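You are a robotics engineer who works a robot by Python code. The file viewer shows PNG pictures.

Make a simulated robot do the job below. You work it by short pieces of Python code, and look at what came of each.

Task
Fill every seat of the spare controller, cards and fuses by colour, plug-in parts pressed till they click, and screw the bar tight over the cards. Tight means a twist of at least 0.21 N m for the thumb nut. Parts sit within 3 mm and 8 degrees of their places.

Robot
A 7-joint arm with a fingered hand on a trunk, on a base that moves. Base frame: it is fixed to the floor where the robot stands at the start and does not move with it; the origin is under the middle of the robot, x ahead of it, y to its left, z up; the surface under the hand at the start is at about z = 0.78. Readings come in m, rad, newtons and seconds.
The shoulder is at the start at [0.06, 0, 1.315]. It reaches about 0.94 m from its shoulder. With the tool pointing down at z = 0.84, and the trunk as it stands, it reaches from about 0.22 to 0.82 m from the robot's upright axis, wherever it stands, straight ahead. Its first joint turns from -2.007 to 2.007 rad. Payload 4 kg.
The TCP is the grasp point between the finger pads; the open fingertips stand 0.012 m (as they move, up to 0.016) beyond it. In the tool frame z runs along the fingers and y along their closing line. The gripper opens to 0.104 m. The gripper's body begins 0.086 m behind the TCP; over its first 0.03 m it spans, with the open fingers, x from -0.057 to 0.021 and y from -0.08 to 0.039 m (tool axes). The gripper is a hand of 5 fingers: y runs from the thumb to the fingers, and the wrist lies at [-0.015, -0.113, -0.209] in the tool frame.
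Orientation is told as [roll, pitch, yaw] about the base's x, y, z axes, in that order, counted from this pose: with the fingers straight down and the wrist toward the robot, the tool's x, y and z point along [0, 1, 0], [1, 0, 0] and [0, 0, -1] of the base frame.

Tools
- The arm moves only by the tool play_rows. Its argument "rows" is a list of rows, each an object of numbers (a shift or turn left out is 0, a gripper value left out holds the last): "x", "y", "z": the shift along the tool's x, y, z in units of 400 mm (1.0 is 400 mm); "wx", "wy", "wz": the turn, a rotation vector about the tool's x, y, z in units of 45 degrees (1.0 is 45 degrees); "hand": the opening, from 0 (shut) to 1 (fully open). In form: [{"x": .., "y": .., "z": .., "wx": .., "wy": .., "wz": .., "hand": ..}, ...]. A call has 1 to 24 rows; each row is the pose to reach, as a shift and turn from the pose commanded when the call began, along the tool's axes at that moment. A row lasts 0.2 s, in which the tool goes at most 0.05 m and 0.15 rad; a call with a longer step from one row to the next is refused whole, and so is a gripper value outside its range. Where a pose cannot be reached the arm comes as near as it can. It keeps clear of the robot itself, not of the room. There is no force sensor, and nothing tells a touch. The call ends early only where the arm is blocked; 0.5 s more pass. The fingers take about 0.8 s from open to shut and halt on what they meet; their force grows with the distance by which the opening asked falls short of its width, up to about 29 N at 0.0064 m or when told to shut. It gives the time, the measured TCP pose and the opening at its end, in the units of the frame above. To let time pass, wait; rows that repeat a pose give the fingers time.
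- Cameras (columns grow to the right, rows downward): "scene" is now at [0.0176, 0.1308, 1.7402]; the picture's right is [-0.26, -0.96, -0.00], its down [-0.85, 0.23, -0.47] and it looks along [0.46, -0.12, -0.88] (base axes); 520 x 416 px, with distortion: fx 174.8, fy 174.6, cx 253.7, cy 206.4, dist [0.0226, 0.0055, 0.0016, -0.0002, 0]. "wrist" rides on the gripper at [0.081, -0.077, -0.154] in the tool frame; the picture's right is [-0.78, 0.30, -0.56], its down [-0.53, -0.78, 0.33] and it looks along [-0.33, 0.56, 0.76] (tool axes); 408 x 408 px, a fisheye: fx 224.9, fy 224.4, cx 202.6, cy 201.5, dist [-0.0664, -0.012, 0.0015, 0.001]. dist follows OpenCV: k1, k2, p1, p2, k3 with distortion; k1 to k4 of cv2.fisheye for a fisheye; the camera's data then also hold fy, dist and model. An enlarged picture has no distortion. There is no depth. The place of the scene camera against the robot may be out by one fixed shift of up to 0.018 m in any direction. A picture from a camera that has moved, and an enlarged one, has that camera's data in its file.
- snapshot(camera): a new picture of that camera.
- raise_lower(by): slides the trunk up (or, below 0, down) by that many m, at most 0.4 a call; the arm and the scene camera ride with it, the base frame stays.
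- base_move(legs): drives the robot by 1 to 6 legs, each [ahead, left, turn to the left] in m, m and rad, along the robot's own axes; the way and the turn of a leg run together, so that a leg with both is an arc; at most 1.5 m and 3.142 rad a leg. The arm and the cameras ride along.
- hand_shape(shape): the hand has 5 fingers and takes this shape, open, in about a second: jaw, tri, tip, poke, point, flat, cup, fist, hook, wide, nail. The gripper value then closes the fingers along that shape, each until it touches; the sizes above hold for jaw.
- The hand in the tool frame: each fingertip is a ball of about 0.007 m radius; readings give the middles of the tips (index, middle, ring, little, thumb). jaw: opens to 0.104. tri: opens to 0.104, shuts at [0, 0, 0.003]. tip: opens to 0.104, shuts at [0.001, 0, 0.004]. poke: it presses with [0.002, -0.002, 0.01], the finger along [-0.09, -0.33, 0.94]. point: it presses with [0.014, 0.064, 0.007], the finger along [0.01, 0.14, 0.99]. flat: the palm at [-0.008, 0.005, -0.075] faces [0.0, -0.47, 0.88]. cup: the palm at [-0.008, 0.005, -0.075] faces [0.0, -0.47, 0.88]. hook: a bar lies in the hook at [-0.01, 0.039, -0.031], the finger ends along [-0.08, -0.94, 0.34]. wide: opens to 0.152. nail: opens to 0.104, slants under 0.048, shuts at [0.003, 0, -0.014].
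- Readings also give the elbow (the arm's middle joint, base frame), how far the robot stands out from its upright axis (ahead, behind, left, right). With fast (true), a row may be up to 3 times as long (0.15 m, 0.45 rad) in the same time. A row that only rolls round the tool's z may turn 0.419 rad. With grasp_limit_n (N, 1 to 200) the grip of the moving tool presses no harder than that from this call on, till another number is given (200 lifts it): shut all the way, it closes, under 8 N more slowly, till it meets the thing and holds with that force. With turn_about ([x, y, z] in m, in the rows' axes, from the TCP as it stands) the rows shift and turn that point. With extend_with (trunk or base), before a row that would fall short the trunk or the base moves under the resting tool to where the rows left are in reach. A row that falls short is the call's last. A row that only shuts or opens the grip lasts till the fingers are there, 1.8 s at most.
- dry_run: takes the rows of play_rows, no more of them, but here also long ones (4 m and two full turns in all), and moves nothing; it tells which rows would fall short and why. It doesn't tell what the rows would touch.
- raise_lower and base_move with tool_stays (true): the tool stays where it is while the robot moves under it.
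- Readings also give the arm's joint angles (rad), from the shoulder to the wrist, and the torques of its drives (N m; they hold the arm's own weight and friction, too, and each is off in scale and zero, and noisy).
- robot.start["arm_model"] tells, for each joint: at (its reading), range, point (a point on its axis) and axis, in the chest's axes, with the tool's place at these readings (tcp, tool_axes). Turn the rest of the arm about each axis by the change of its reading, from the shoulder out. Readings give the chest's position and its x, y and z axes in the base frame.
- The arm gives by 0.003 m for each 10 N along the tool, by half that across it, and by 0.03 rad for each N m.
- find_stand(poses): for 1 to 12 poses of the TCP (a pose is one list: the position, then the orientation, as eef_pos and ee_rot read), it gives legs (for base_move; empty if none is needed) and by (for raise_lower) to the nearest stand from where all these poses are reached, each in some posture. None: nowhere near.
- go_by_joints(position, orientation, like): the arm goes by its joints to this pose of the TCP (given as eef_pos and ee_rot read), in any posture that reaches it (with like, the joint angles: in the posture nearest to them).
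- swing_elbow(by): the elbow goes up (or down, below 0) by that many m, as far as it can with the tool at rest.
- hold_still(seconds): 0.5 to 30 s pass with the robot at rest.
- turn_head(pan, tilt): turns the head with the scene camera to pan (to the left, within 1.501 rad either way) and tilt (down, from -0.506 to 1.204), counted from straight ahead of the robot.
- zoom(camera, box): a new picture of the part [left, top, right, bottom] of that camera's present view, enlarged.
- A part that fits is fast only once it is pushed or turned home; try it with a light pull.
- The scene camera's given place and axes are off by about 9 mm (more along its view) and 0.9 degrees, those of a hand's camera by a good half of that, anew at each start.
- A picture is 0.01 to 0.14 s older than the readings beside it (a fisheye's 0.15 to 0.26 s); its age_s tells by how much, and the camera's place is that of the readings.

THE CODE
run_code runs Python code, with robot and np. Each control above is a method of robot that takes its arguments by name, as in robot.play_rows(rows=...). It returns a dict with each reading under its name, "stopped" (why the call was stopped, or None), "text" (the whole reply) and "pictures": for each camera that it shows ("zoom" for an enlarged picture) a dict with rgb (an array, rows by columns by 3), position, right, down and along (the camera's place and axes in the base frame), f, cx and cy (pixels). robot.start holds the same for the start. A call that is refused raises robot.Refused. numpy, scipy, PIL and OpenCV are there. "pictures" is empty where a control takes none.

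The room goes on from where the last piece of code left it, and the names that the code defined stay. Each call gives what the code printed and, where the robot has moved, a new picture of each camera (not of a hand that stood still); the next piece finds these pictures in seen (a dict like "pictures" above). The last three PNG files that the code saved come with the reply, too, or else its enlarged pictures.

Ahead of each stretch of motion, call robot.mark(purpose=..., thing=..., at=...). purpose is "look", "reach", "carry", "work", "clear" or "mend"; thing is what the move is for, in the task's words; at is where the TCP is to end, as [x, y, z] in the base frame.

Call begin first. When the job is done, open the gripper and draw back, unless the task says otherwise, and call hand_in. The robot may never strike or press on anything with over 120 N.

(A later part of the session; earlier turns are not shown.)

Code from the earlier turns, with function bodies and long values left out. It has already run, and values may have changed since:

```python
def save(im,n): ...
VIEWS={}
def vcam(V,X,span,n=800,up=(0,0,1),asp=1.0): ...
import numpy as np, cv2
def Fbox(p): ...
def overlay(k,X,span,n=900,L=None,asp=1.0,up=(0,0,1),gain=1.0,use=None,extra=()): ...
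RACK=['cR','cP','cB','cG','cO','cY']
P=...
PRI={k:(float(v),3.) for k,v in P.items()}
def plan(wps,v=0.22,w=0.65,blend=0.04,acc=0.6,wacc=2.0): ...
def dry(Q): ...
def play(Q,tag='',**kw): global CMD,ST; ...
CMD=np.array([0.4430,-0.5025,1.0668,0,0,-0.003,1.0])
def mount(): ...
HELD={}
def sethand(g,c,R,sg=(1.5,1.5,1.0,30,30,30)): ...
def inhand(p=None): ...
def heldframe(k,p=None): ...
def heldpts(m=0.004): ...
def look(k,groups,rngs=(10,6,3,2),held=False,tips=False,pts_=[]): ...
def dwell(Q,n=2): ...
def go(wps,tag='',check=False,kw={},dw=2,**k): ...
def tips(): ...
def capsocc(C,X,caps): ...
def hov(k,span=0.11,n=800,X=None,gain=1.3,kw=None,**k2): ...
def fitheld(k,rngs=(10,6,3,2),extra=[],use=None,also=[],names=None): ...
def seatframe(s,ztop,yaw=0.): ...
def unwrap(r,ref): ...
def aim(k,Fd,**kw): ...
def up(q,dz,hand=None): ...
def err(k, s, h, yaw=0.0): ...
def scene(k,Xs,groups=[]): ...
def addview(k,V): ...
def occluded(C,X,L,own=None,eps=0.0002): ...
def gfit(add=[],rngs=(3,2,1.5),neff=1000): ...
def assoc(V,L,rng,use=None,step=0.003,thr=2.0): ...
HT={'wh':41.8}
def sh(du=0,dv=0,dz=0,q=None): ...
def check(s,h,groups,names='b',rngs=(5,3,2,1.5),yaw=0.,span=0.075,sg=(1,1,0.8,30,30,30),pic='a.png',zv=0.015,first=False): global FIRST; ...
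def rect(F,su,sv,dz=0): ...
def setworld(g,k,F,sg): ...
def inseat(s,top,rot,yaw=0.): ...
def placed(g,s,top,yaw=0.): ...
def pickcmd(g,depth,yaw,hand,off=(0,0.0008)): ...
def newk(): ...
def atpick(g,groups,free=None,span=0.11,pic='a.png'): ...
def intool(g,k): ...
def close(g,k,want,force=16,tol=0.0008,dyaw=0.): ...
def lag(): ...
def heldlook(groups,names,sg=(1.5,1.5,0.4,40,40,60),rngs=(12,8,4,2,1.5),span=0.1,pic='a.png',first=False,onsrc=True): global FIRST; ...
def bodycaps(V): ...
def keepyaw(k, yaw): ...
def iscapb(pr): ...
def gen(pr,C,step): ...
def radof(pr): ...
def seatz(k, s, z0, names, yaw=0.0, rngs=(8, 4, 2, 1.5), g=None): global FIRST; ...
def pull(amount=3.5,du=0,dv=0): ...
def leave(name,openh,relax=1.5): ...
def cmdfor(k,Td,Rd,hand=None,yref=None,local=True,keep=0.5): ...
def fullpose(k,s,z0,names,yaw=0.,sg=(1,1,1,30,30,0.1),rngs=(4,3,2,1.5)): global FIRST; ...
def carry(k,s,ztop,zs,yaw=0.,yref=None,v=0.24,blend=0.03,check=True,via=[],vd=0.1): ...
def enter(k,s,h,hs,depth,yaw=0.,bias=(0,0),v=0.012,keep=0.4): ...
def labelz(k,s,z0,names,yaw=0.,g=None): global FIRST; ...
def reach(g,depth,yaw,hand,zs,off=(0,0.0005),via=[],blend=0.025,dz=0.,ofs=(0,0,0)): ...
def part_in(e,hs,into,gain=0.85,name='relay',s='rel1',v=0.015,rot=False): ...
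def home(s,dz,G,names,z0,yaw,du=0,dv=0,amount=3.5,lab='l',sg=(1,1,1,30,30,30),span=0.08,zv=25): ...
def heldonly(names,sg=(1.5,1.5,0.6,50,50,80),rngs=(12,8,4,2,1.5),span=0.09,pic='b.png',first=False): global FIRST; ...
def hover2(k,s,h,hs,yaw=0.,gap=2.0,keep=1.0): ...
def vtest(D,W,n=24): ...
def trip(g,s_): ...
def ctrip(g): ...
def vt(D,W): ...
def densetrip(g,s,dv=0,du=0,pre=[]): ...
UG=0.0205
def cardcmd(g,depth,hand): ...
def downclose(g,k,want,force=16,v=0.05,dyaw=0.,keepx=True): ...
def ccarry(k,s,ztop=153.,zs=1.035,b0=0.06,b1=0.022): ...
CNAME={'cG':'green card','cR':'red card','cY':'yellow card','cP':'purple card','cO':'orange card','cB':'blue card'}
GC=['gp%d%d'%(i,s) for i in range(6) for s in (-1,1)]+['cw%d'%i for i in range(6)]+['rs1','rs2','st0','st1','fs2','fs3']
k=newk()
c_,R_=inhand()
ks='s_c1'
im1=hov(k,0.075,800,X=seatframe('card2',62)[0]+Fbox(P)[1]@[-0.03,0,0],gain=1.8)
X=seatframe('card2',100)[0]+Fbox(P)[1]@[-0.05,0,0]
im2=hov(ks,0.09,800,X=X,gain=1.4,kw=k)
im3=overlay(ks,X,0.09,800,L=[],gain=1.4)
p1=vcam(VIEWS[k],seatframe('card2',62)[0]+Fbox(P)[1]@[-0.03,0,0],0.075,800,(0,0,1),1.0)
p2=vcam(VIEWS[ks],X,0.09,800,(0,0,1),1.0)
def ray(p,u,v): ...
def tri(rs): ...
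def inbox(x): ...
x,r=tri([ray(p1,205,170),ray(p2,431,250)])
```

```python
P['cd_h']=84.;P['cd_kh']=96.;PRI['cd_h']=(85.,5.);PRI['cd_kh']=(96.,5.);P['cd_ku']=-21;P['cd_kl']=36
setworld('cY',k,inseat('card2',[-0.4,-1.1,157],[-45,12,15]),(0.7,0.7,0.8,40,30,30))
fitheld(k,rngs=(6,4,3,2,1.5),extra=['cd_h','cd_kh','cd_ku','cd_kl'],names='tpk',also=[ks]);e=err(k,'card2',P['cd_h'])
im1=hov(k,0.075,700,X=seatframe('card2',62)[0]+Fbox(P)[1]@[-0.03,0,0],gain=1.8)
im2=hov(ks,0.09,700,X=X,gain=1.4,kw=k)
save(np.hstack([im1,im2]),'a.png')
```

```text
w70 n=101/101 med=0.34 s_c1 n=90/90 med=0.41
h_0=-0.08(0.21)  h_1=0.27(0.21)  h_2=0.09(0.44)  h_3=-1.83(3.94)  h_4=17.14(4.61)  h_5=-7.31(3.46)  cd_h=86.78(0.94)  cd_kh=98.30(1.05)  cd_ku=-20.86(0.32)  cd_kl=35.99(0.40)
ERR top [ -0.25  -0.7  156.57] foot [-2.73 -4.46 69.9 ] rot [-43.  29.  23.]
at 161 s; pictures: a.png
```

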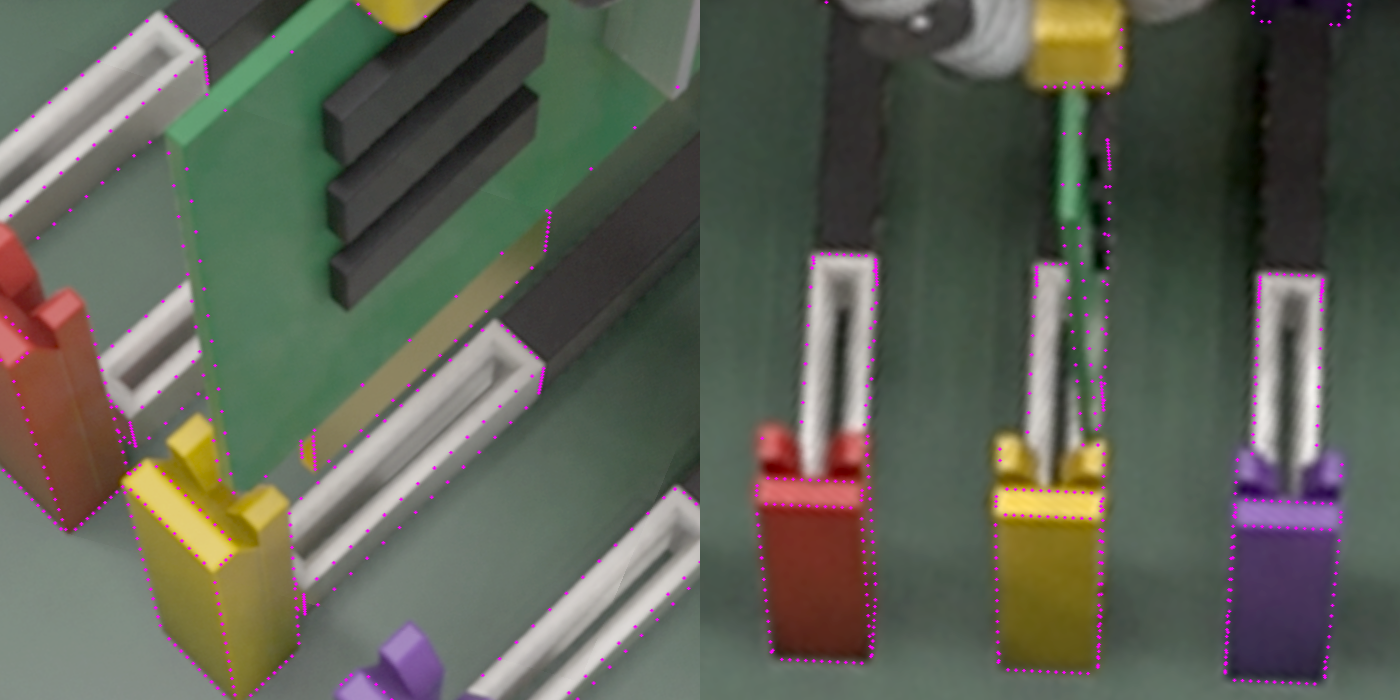

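```python
HT['card']=P['cd_kh']
robot.mark(purpose='carry',thing='yellow card',at=list(seatframe('card2',100)[0]+Fbox(P)[1]@[-UG,0,0]))
qa=aim(k,seatframe('card2',150));qb=aim(k,seatframe('card2',136))
go([qa,qb],'funnel',v=[0.025,0.025],blend=0.002,w=0.15);tips()
def ccheck(s,extra=[],sc=True,sg=(0.7,0.7,0.8,25,25,20),z=70,guess=None,rngs=(8,5,3,2,1.5),pic='a.png'):
    k=newk();look(k,GC,held=True,rngs=(8,5,3,2));also=[]
    if sc:
        ks='s'+k;scene(ks,heldpts(),groups=GC);also=[ks]
    if guess is None: c_,R_=inhand();sethand(HELD['g'],c_,R_,sg=sg)
    else: setworld(HELD['g'],k,inseat(s,*guess),sg)
    fitheld(k,rngs=rngs,extra=extra,names='tpk',also=also);e=err(k,s,P['cd_h'])
    c,R=heldframe(k);F=seatframe(s,0)
    print('corners',[np.round((c+R@np.array([x,0,-P['cd_h']])*1e-3-F[0])@F[1]*1e3,1).tolist() for x in (-50,50)],'tab',np.round((c+R@np.array([-21,0,-P['cd_kh']])*1e-3-F[0])@F[1]*1e3,1),'inhand',np.round(inhand()[0]*1e3,1),'true-cmd',np.round((VIEWS[k]['T'][0]-CMD[:3])*1e3,1))
    ims=[hov(k,0.13,750,X=seatframe(s,z)[0]+Fbox(P)[1]@[-0.02,0,0],gain=1.7)]
    if sc: ims.append(hov(ks,0.14,750,X=seatframe(s,z+15)[0]+Fbox(P)[1]@[-0.04,0,0],gain=1.4,kw=k))
    save(np.hstack(ims),pic);return k
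PRI['cd_h']=(86.8,1.5);PRI['cd_kh']=(98.3,1.5)
k=ccheck('card2',extra=['cd_h','cd_kh'])
```

```text
funnel t=162.8 pos [0.5318 0.0218 0.9326] d(mm) [-0.6  1.3  1.4] drot [-1.  4.  3.] gap 0.0066 stop None 
   q [ 0.27  1.17  0.53  1.91 -2.34 -0.27  0.65] tau [  0.16 -13.98   5.23  -2.16   0.02  -0.48  -0.21]
   tips [[9.4, 9.4, 3.4], [-8.6, 10.9, 3.9], [-0.4, -10.4, 3.1]] gap 0.0066 t 162.8
w71 n=1336/1420 med=0.29
w71_e0=-0.19(0.12)  w71_e1=0.89(0.11)  w71_e2=0.05(0.14)  w71_e3=0.30(0.91)  w71_e4=0.63(1.00)  w71_e5=0.79(0.50)
sw71 n=2031/2047 med=0.21
sw71_e0=0.10(0.90)  sw71_e1=-0.02(0.92)  sw71_e2=-0.06(0.75)  sw71_e3=0.13(0.99)  sw71_e4=-0.36(0.97)  sw71_e5=-0.00(1.03)
w71 n=96/96 med=0.35 sw71 n=76/76 med=0.85
h_0=-0.36(0.19)  h_1=0.06(0.20)  h_2=0.42(0.41)  h_3=5.83(3.33)  h_4=-6.51(3.67)  h_5=8.24(2.84)  cd_h=88.48(0.76)  cd_kh=99.93(0.88)
ERR top [ -0.37   0.74 136.43] foot [ 0.11  0.44 47.95] rot [-3. -5. -6.]
corners [[-49.9, 0.7, 47.7], [50.1, 0.1, 48.2]] tab [-20.8   0.5  36.4] inhand [-20.5  -0.3   0.6] true-cmd [-0.9  1.8  1.4]
at 163 s; pictures: scene, wrist, a.png
```

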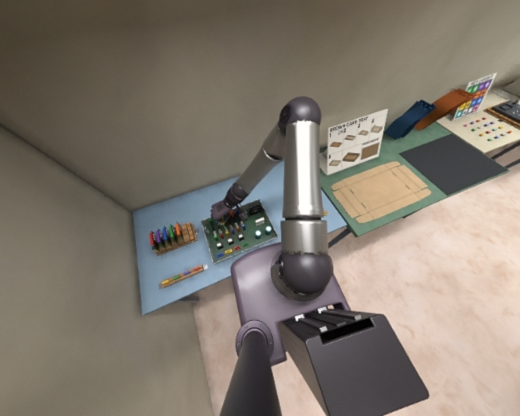

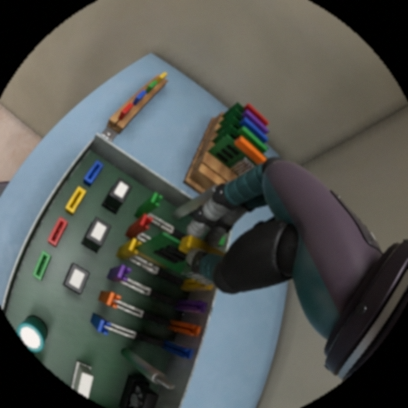

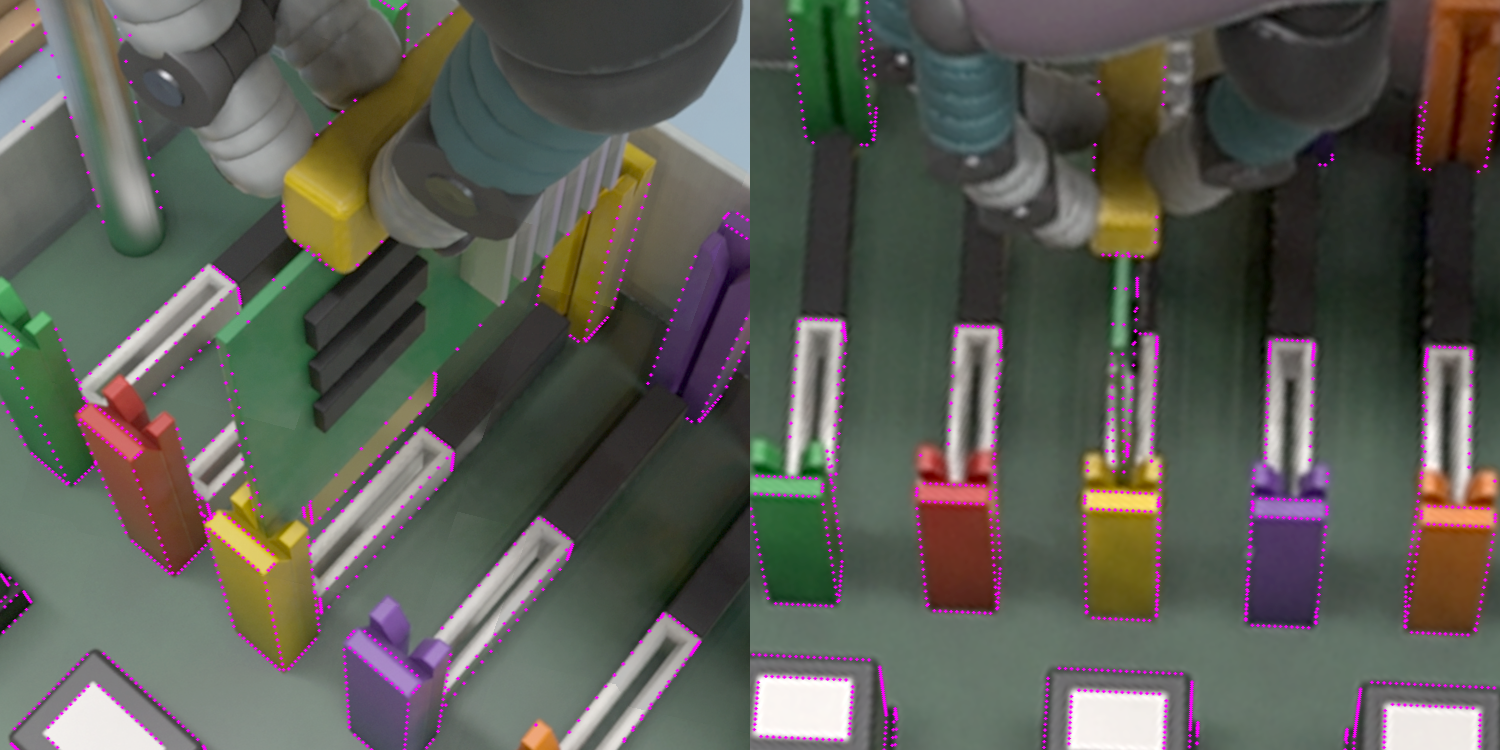

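```python
P['cd_h']=88.2;P['cd_kh']=100.;HT['card']=100.;l0=1.0
robot.mark(purpose='work',thing='yellow card',at=list(seatframe('card2',100)[0]+Fbox(P)[1]@[-UG,0,0]))
go([sh(0.2,-0.6,-22),sh(0.2,-0.6,-35)],'slide',v=[0.05,0.02],blend=0.002);print('lag',lag()-l0);tips()
k=ccheck('card2',sc=False,z=55,sg=(0.7,0.7,1.5,10,10,10))
```

```text
slide t=164.5 pos [0.5319 0.0203 0.9007] d(mm) [-0.8  0.4  4.5] drot [-0.  7.  5.] gap 0.0069 stop None 
   q [ 0.29  1.28  0.54  1.85 -2.41 -0.24  0.65] tau [  0.68 -13.2    2.83  -3.44  -0.14   0.76  -0.4 ]
lag 3.4634278712518682
   tips [[9.4, 9.4, 3.4], [-8.8, 11.2, 3.7], [-0.4, -10.4, 3.1]] gap 0.0069 t 164.5
w72 n=1285/1342 med=0.34
w72_e0=-0.06(0.08)  w72_e1=1.08(0.08)  w72_e2=0.03(0.12)  w72_e3=0.73(0.90)  w72_e4=-0.03(0.93)  w72_e5=-1.03(0.48)
w72 n=62/62 med=0.38
h_0=0.18(0.29)  h_1=0.16(0.35)  h_2=-0.59(0.74)  h_3=-2.69(2.45)  h_4=-1.90(3.48)  h_5=6.24(3.29)
ERR top [ -0.25  -0.13 105.13] foot [ 0.22 -0.02 16.93] rot [  1.  -5. -12.]
corners [[-49.8, 0.6, 16.7], [50.2, -0.6, 17.2]] tab [-20.7   0.2   5. ] inhand [-20.3  -0.2  -0.1] true-cmd [-0.7  1.5  4.5]
at 165 s; pictures: scene, wrist, a.png
```

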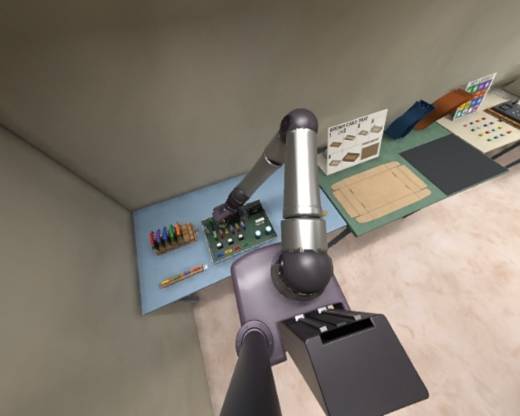

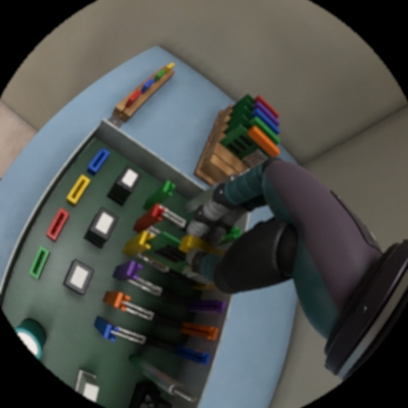

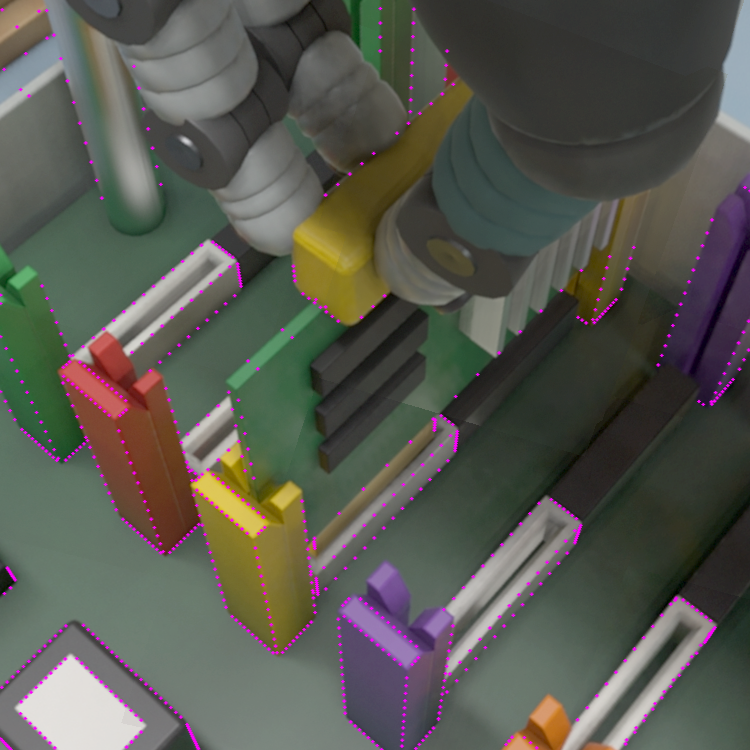

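```python
def cview(s,z0=100.):
    k=newk();look(k,GC,held=True,rngs=(8,5,3,2))
    setworld(HELD['g'],k,inseat(s,[0,0,z0],[0,0,0]),(0.5,0.5,2,8,8,8));fitheld(k,rngs=(8,4,2,1.5),names='tp');e=err(k,s,P['cd_h'])
    z=labelz(k,s,z0,'tp');print('inhand',np.round(inhand()[0]*1e3,1),'true-cmd',np.round((VIEWS[k]['T'][0]-CMD[:3])*1e3,1))
    return k,z,hov(k,0.11,750,X=seatframe(s,50)[0]+Fbox(P)[1]@[-0.02,0,0],gain=1.7)
go([sh(0,-0.3,-12.5)],'press',v=0.018,dw=3);print('lag',round(lag()-l0,1));tips()
k1,z1,im1=cview('card2');save(im1,'a.png')
```

```text
press t=166.0 pos [0.5311 0.0209 0.8958] d(mm) [-1.6  1.3 12.1] drot [4. 6. 4.] gap 0.0084 stop None 
   q [ 0.29  1.3   0.54  1.83 -2.41 -0.23  0.64] tau [-0.05 -9.91 -1.47 -3.5  -0.4   1.82 -0.49]
lag 11.1
   tips [[9.4, 9.4, 3.4], [-9.7, 10.0, 3.3], [0.3, -11.1, 2.1]] gap 0.0084 t 166.0
w73 n=1275/1325 med=0.35
w73_e0=0.21(0.08)  w73_e1=1.44(0.08)  w73_e2=-1.49(0.12)  w73_e3=1.14(0.90)  w73_e4=-1.27(0.91)  w73_e5=-0.03(0.47)
w73 n=53/53 med=0.43
h_0=0.51(0.26)  h_1=0.33(0.31)  h_2=-0.69(0.66)  h_3=2.94(2.34)  h_4=3.52(6.58)  h_5=6.32(3.78)
ERR top [ -0.51   0.2  100.62] foot [-0.85 -0.03 12.42] rot [-3.  4. -6.]
w73 n=42/52 med=1.43
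w73 z if centred 100.19
inhand [-20.1  -0.8  -2.3] true-cmd [-0.8  2.8 10.4]
at 166 s; pictures: scene, wrist, a.png
```

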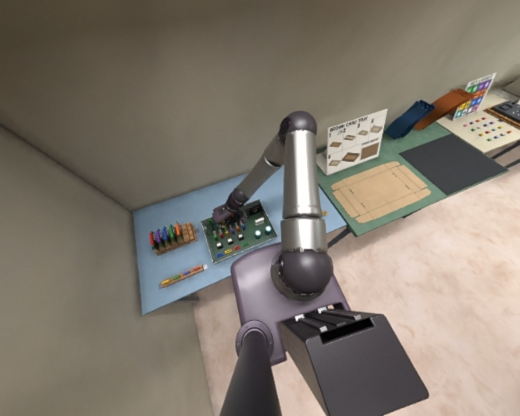

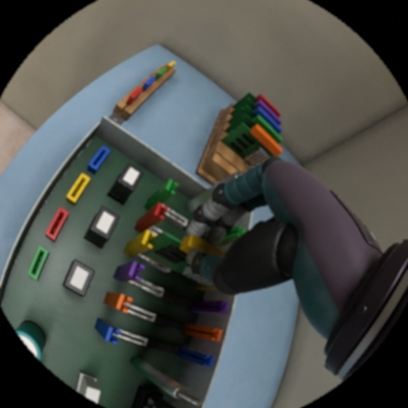

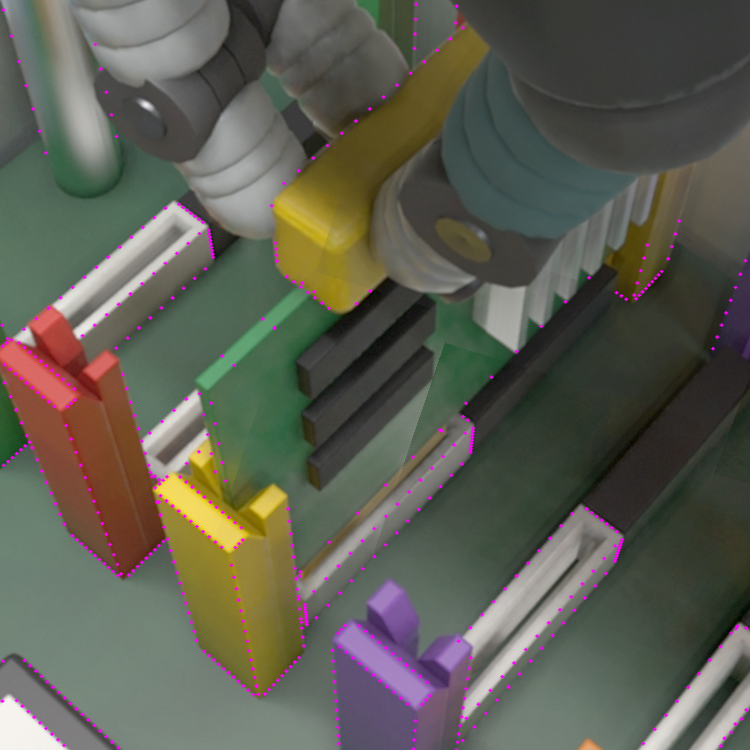

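```python
pull(3.0,0,0.3);tips()
k2,z2,im2=cview('card2');save(np.hstack([im1,im2]),'a.png')
```

```text
pull t=167.1 pos [0.5331 0.0202 0.8981] d(mm) [ 0.4  0.3 -1.2] drot [-3.  6.  4.] gap 0.007 stop None 
   q [ 0.29  1.28  0.54  1.85 -2.4  -0.23  0.63] tau [  0.68 -16.68   9.39  -1.3    0.18  -1.06  -0.24]
lag -2.2
   tips [[9.4, 9.4, 3.4], [-8.7, 10.8, 5.0], [-0.7, -10.9, 2.9]] gap 0.007 t 167.1
w74 n=1278/1321 med=0.29
w74_e0=-1.05(0.08)  w74_e1=1.16(0.08)  w74_e2=-1.11(0.12)  w74_e3=-0.00(0.88)  w74_e4=0.12(0.91)  w74_e5=0.47(0.47)
w74 n=50/50 med=0.54
h_0=0.13(0.26)  h_1=-0.02(0.31)  h_2=-0.51(0.68)  h_3=-1.73(2.44)  h_4=1.68(6.59)  h_5=6.21(4.19)
ERR top [ -0.15  -0.17 100.47] foot [-0.31  0.01 12.27] rot [ 2.  2. -6.]
w74 n=48/49 med=1.03
w74 z if centred 100.41
inhand [-20.3  -0.1   1. ] true-cmd [-0.6  1.3 -2.1]
at 167 s; pictures: scene, wrist, a.png
```

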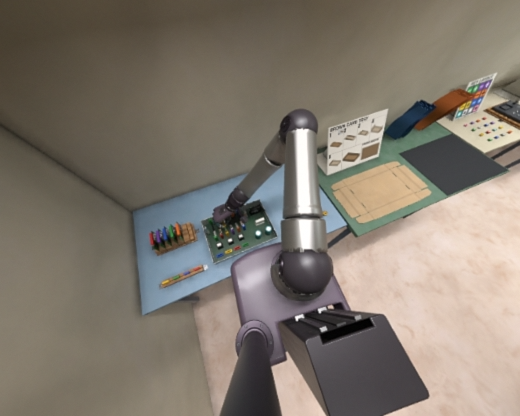

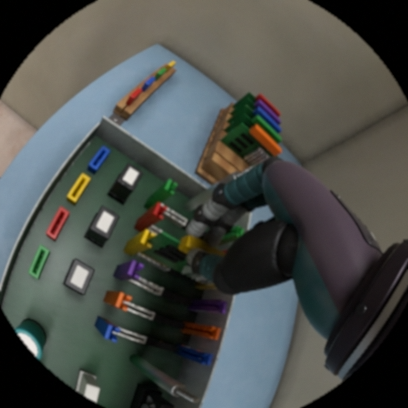

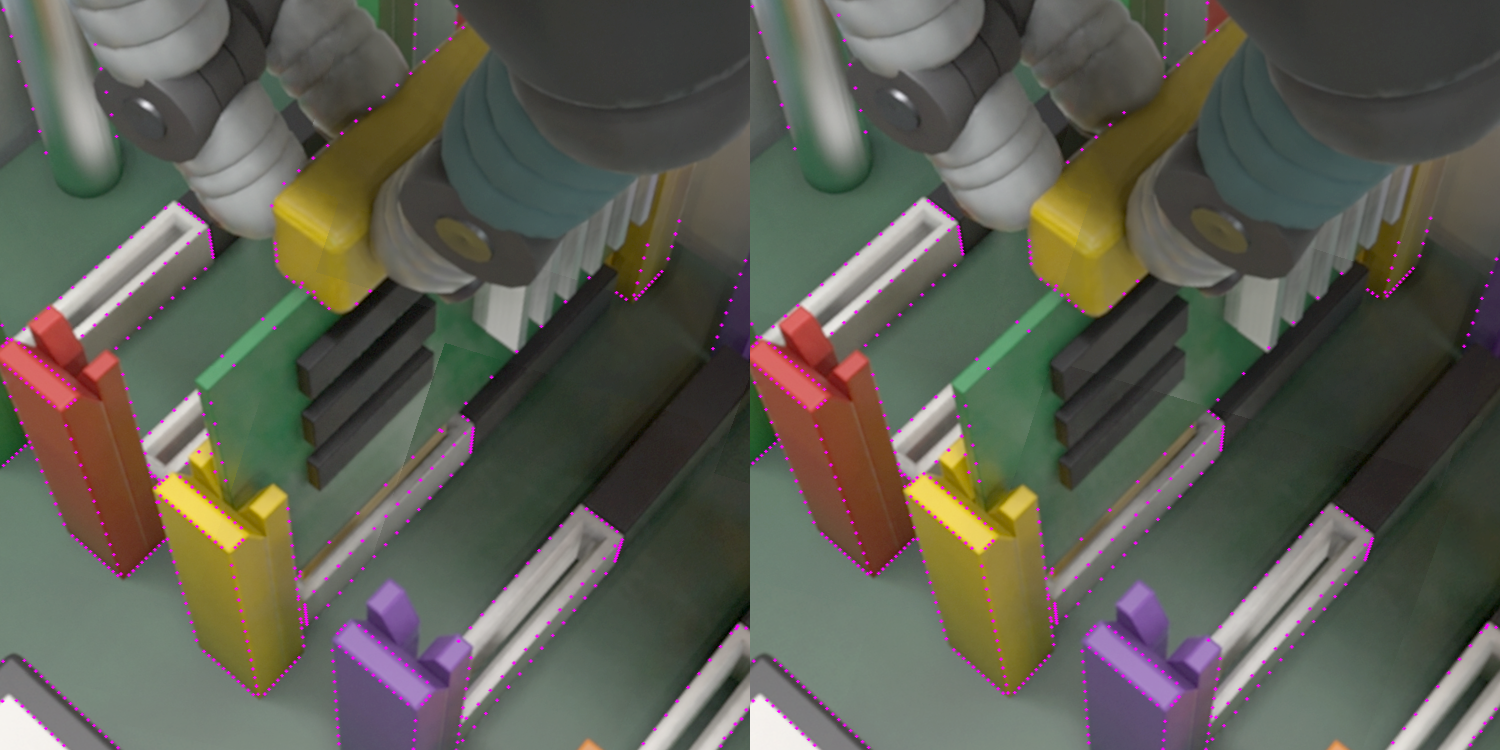

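```python
OFFC=np.array([0.0006,-0.0022,0.])
def cnext(prev,s,g,zs=0.942,openh=0.15):
    placed(prev,s,100.4)
    robot.mark(purpose='clear',thing=CNAME[prev],at=list(CMD[:3]+[0,0,0.04]))
    q=up(CMD,-0.002,openh);play([up(q,0,0.09),q],'open')
    q=cardcmd(g,0.0055,0.15);robot.mark(purpose='reach',thing=CNAME[g],at=list(q[:3]))
    a=CMD.copy();a[2]=zs;b=q.copy();b[2]=zs-0.003;w3=up(q,0.0155)
    Q=plan([a,b,w3],v=[0.14,0.24,0.09],w=0.72,blend=[0.024,0.025]);t=dry(Q)
    if not t.startswith('every'): print(t);raise RuntimeError
    play(dwell(Q),'to '+g);tips()
    return atpick(g,['rack']+RACK,span=0.13)
k=cnext('cY','card2','cO')
```

```text
open t=168.5 pos [0.532  0.0217 0.8981] d(mm) [-0.7  1.8  0.8] drot [1. 3. 4.] gap 0.0143 stop None 
   q [ 0.29  1.28  0.54  1.85 -2.4  -0.23  0.63] tau [  0.1  -14.44   6.25  -0.77   0.03  -0.66  -0.21]
to cO t=171.0 pos [0.5525 0.2518 0.907 ] d(mm) [-1.8  2.3  0.8] drot [1. 3. 0.] gap 0.0143 stop None 
   q [-0.43  1.28  0.36  1.41 -2.28 -0.34  1.14] tau [  0.41 -18.11   5.03  -5.64   0.22  -0.29  -0.23]
   tips [[9.5, 15.3, 4.1], [-9.6, 14.5, 3.4], [-0.5, -14.5, 3.5]] gap 0.0143 t 171.0
w75 n=459/479 med=0.51
w75_e0=0.51(0.08)  w75_e1=1.96(0.10)  w75_e2=1.01(0.11)  w75_e3=-0.80(0.86)  w75_e4=0.62(0.90)  w75_e5=0.52(0.59)
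w75 part top in tool [-20.7  -2.5  15.3] yaw err -0.003 true-cmd [-0.9  4.1  1.9]
at 171 s; pictures: scene, wrist, a.png
```

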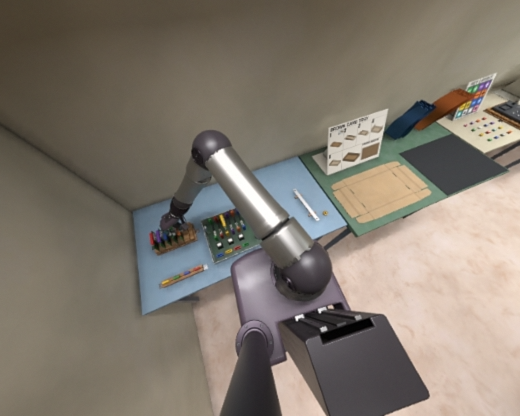

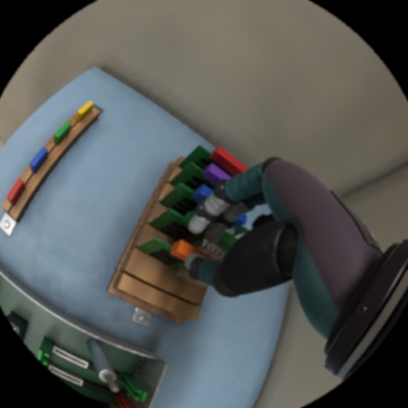

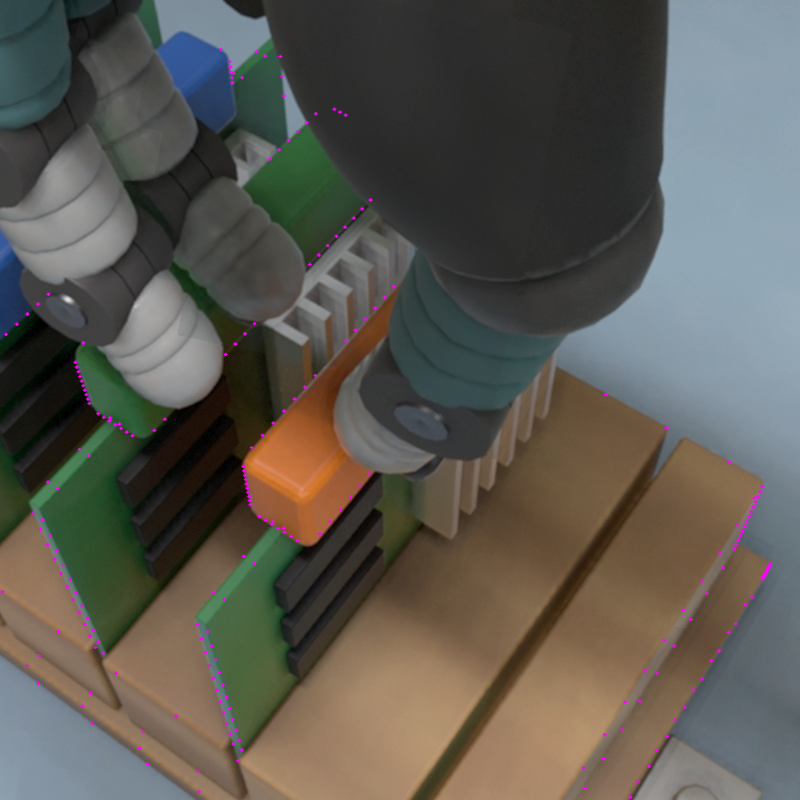

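```python
downclose('cO',k,(-20.5,-0.3,-3.2))
k=heldlook(['rack']+RACK,'tp',sg=(1,1,0.5,15,15,15),span=0.12,first=False)
```

```text
shift [ 0.  -2.2 18.5]
grip t=173.2 pos [0.5537 0.2494 0.8918] d(mm) [-0.8  2.   4.2] drot [13.  2.  2.] gap 0.0073 stop None 
   q [-0.41  1.32  0.38  1.38 -2.27 -0.33  1.09] tau [  0.81 -14.45   0.93  -4.66  -0.18   0.71  -0.3 ]
   tips [[7.4, 9.6, 4.2], [-8.8, 10.0, 2.0], [-0.2, -12.1, 2.8]] gap 0.0073 t 173.2
w76 n=347/375 med=0.42
w76_e0=-0.09(0.08)  w76_e1=1.75(0.10)  w76_e2=0.11(0.10)  w76_e3=1.11(1.02)  w76_e4=0.30(0.89)  w76_e5=-0.39(0.63)
w76 n=49/49 med=0.27
h_0=0.03(0.20)  h_1=-0.70(0.23)  h_2=-0.07(0.45)  h_3=-5.38(11.32)  h_4=11.43(8.53)  h_5=2.96(4.81)
w76 inhand [-20.6  -1.   -0.7]
at 173 s; pictures: scene, wrist, a.png
```

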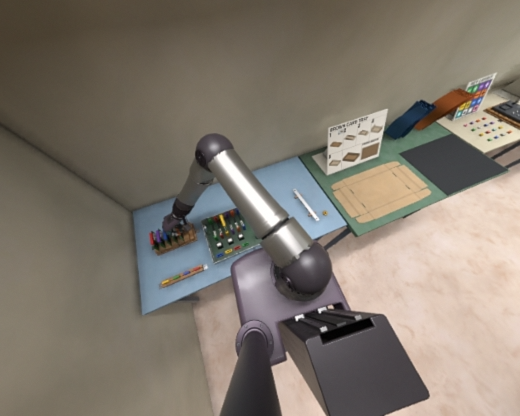

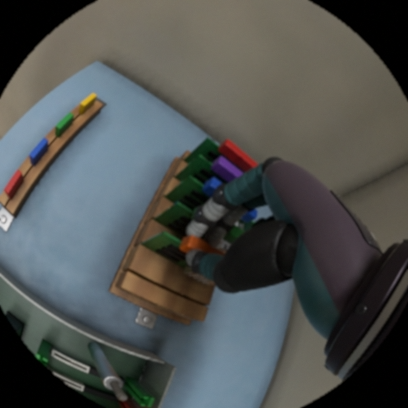

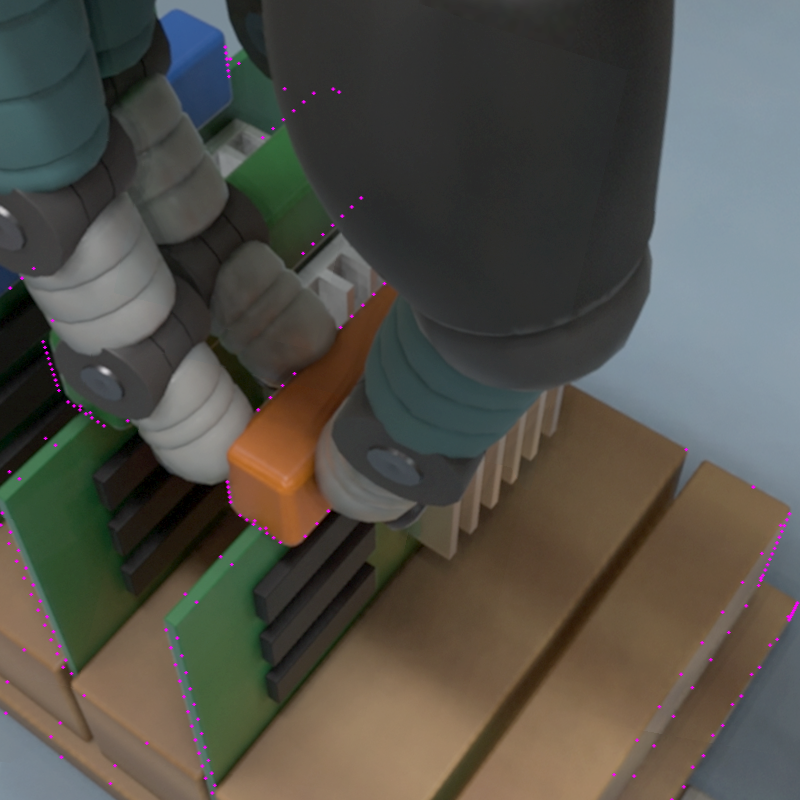

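```python
ccarry(k,'card4',153.,zs=1.038,b0=0.07)
k=ccheck('card4',sg=(0.7,0.7,0.8,40,30,25),rngs=(14,10,6,3,2,1.5))
```

```text
carry t=176.9 pos [ 0.5397 -0.043   0.9493] d(mm) [-0.7  1.   1. ] drot [-3.  3.  2.] gap 0.0069 stop None 
   q [ 0.25  1.04  0.34  1.91 -2.31 -0.48  0.58] tau [  0.33 -14.52   4.27  -2.55   0.19  -0.65  -0.24]
   tips [[7.4, 9.6, 4.2], [-10.2, 10.5, 2.7], [-0.6, -11.8, 2.5]] gap 0.0069 t 176.9
w77 n=1243/1263 med=0.34
w77_e0=0.09(0.15)  w77_e1=0.47(0.13)  w77_e2=1.46(0.18)  w77_e3=1.77(0.89)  w77_e4=0.83(1.00)  w77_e5=-0.41(0.56)
sw77 n=2058/2070 med=0.20
sw77_e0=0.10(0.91)  sw77_e1=0.03(0.91)  sw77_e2=-0.07(0.77)  sw77_e3=0.03(0.99)  sw77_e4=-0.34(0.97)  sw77_e5=0.10(1.07)
w77 n=95/97 med=0.41 sw77 n=92/92 med=0.51
h_0=-0.88(0.16)  h_1=0.08(0.16)  h_2=0.01(0.32)  h_3=11.32(1.64)  h_4=27.99(2.65)  h_5=-19.80(3.61)
ERR top [  0.85  -0.04 154.77] foot [-1.84 -1.21 66.62] rot [-13.  31.  21.]
corners [[-51.8, -2.3, 68.2], [48.1, -0.2, 65.1]] tab [-23.2  -1.8  55.5] inhand [-21.6  -0.5  -0.1] true-cmd [-0.7  1.6  2.4]
at 177 s; pictures: scene, wrist, a.png
```

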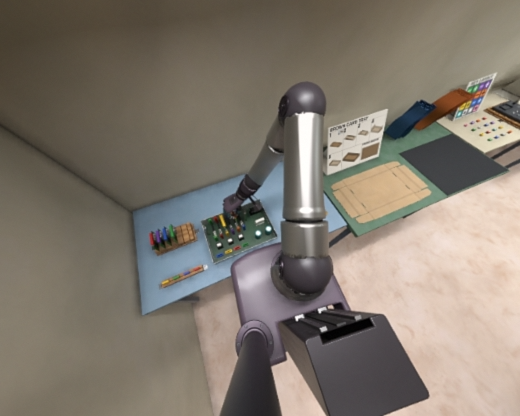

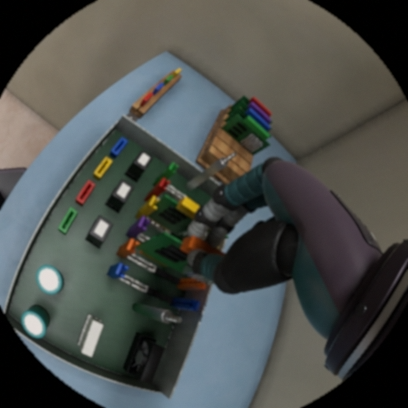

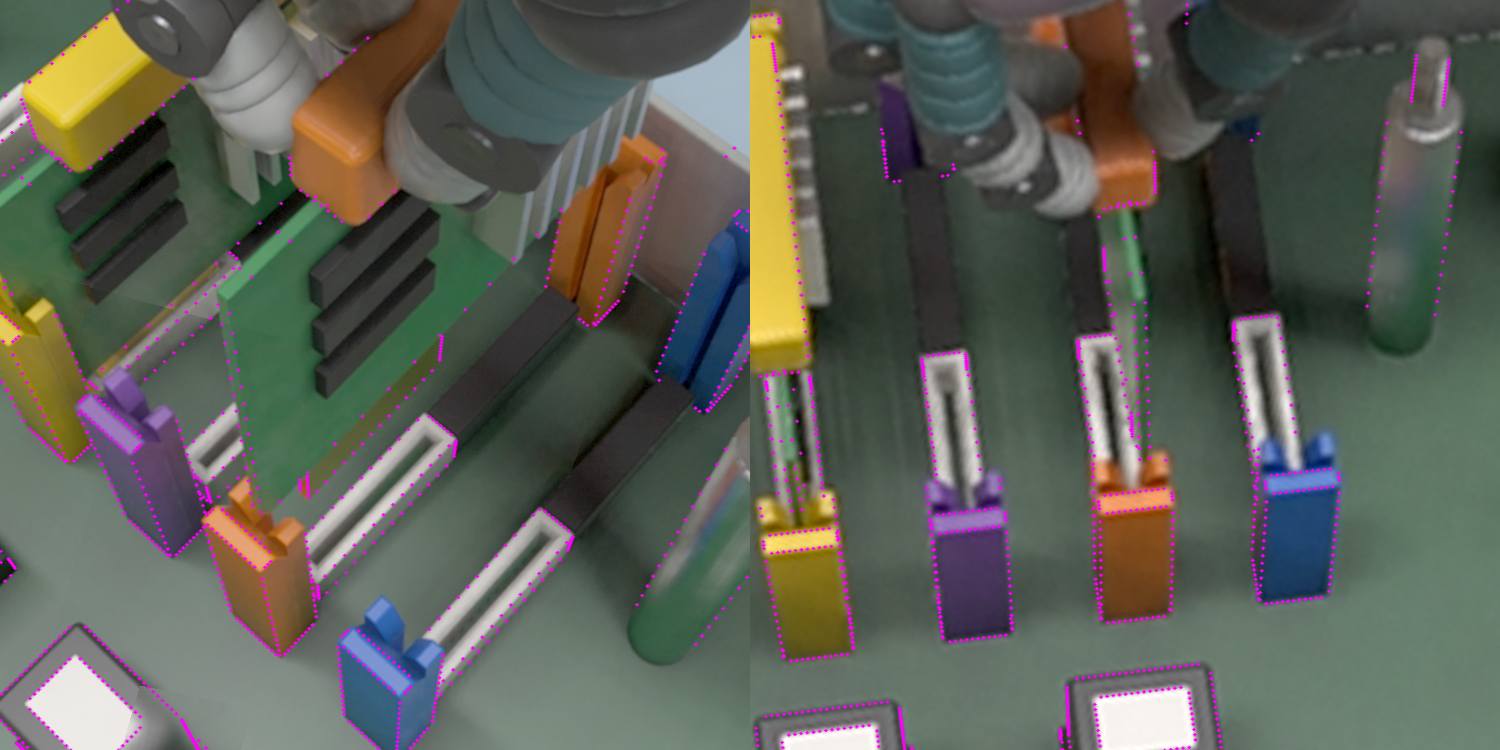

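```python
def cslide(k,s,zend=102.,bias=(0,-0.3)):
    robot.mark(purpose='work',thing=CNAME[HELD['g']],at=list(seatframe(s,100)[0]+Fbox(P)[1]@[-UG,0,0]))
    qa=aim(k,seatframe(s,150.5));A=lambda z,f=0:sh(bias[0]*f,bias[1]*f,z-150.5,q=qa)
    go([qa,A(139),A(114,1),A(zend,1)],'slide',v=[0.025,0.03,0.06,0.02],blend=0.0015,w=0.15);print('lag',round(lag()-l0,1),'cmd z',CMD[2]);tips()
cslide(k,'card4',103)
k=ccheck('card4',sc=False,z=55,sg=(0.7,0.7,1.5,15,15,15))
```

```text
slide t=179.2 pos [ 0.5378 -0.0412  0.9013] d(mm) [-1.2  2.1  4.2] drot [-3.  2.  3.] gap 0.0068 stop None 
   q [ 0.33  1.21  0.4   1.87 -2.29 -0.36  0.46] tau [  0.38 -13.57   2.91  -3.12  -0.01   0.34  -0.36]
lag 3.2 cmd z 0.8970531427931971
   tips [[7.4, 9.6, 4.2], [-10.2, 10.5, 2.7], [-1.6, -12.2, 2.8]] gap 0.0068 t 179.2
w78 n=1165/1189 med=0.36
w78_e0=-0.37(0.09)  w78_e1=0.43(0.08)  w78_e2=-0.34(0.17)  w78_e3=0.47(0.86)  w78_e4=0.85(0.90)  w78_e5=0.75(0.52)
w78 n=59/61 med=0.46
h_0=-0.01(0.29)  h_1=-0.21(0.35)  h_2=-0.77(0.72)  h_3=9.06(2.59)  h_4=-12.72(3.53)  h_5=5.58(3.77)
ERR top [ -1.06   0.86 106.55] foot [ 0.07  0.06 18.36] rot [ -9. -13.  -5.]
corners [[-49.9, 0.3, 17.7], [50.1, -0.2, 19.0]] tab [-20.8   0.1   6.3] inhand [-21.6  -0.8  -1.2] true-cmd [-1.2  2.3  3.7]
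at 179 s; pictures: scene, wrist, a.png
```

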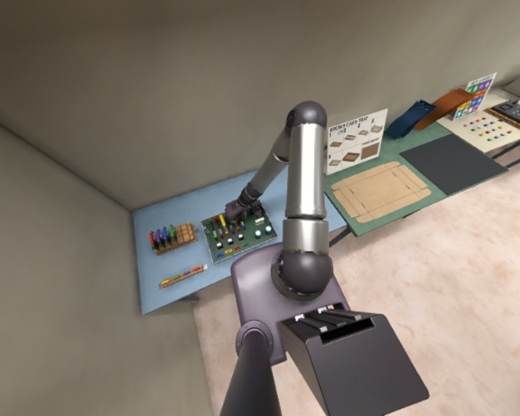

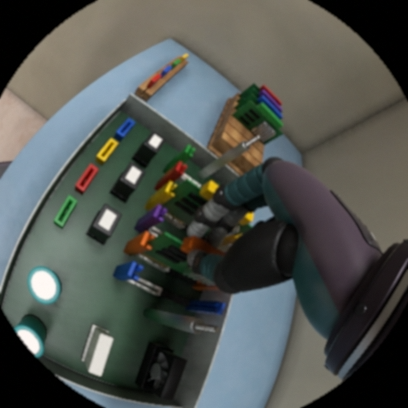

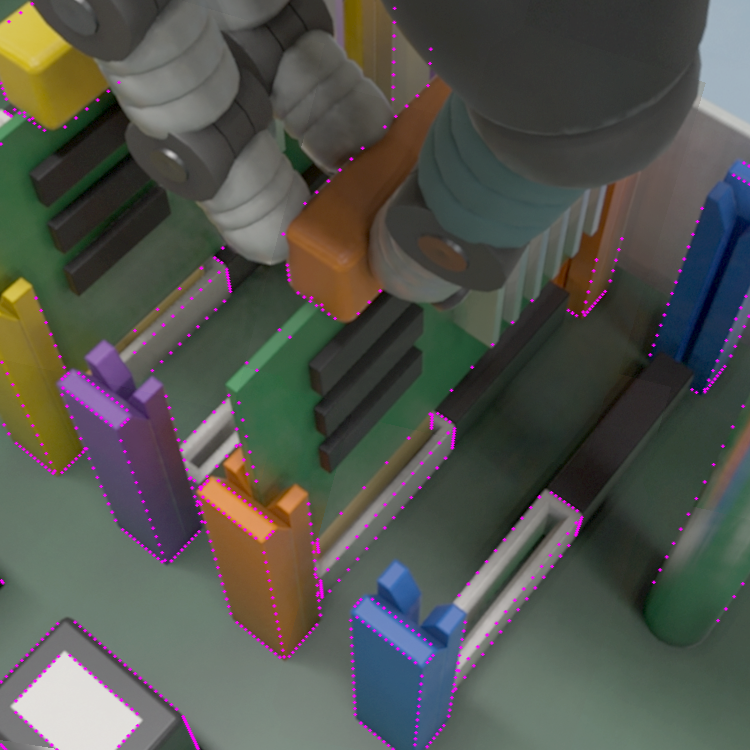

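```python
def chome(s,dz,du=0,dv=0,amount=3.0):
    go([sh(du,dv,-dz*0.4),sh(du,dv,-dz)],'press',v=0.018,dw=3,blend=0.001);print('lag',round(lag()-l0,1));tips()
    k1,z1,im1=cview(s)
    pull(amount,0,0.3);tips()
    k2,z2,im2=cview(s);save(np.hstack([im1,im2]),'a.png');return k2
k=chome('card4',14.0,0.8,-1.0)
```

```text
press t=180.9 pos [ 0.5381 -0.0413  0.8934] d(mm) [-1.8  2.9 10.3] drot [0. 3. 1.] gap 0.0071 stop None 
   q [ 0.33  1.23  0.4   1.85 -2.29 -0.36  0.44] tau [ 0.49 -9.02 -1.89 -3.67 -0.36  1.76 -0.49]
lag 9.3
   tips [[7.8, 9.4, 4.3], [-10.2, 10.5, 2.7], [-1.2, -10.5, 3.0]] gap 0.0071 t 180.9
w79 n=1219/1243 med=0.36
w79_e0=-0.13(0.08)  w79_e1=0.45(0.07)  w79_e2=-0.22(0.14)  w79_e3=0.71(0.76)  w79_e4=0.38(0.86)  w79_e5=-1.29(0.49)
w79 n=51/52 med=0.41
h_0=0.65(0.26)  h_1=0.63(0.31)  h_2=-0.84(0.64)  h_3=7.83(2.52)  h_4=-1.52(6.48)  h_5=1.41(4.06)
ERR top [ -0.69   0.63 100.87] foot [-0.57 -0.05 12.67] rot [-8. -1. -2.]
w79 n=37/55 med=1.17
w79 z if centred 102.06
inhand [-21.4  -1.   -3. ] true-cmd [-1.6  3.4 10.2]
pull t=182.0 pos [ 0.5391 -0.0413  0.8969] d(mm) [-0.7  2.6  0. ] drot [-3.  4.  1.] gap 0.0056 stop None 
   q [ 0.32  1.22  0.4   1.86 -2.28 -0.36  0.44] tau [  0.83 -16.37   6.3   -2.7    0.24  -0.66  -0.29]
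lag -1.0
   tips [[9.9, 9.9, 3.6], [-9.6, 10.4, 3.5], [0.1, -12.1, 2.9]] gap 0.0056 t 182.0
w80 n=1213/1234 med=0.36
w80_e0=-0.46(0.08)  w80_e1=-0.14(0.08)  w80_e2=-0.78(0.14)  w80_e3=0.42(0.76)  w80_e4=0.50(0.86)  w80_e5=-0.45(0.48)
w80 n=49/49 med=0.58
h_0=0.60(0.26)  h_1=0.43(0.32)  h_2=-0.95(0.65)  h_3=6.64(2.61)  h_4=0.57(6.63)  h_5=2.78(4.26)
ERR top [ -0.63   0.39 100.92] foot [-0.7  -0.19 12.72] rot [-7.  1. -3.]
w80 n=35/50 med=1.17
w80 z if centred 100.15
inhand [-21.   -0.4  -0.7] true-cmd [-1.1  2.2 -1.2]
at 182 s; pictures: scene, wrist, a.png
```

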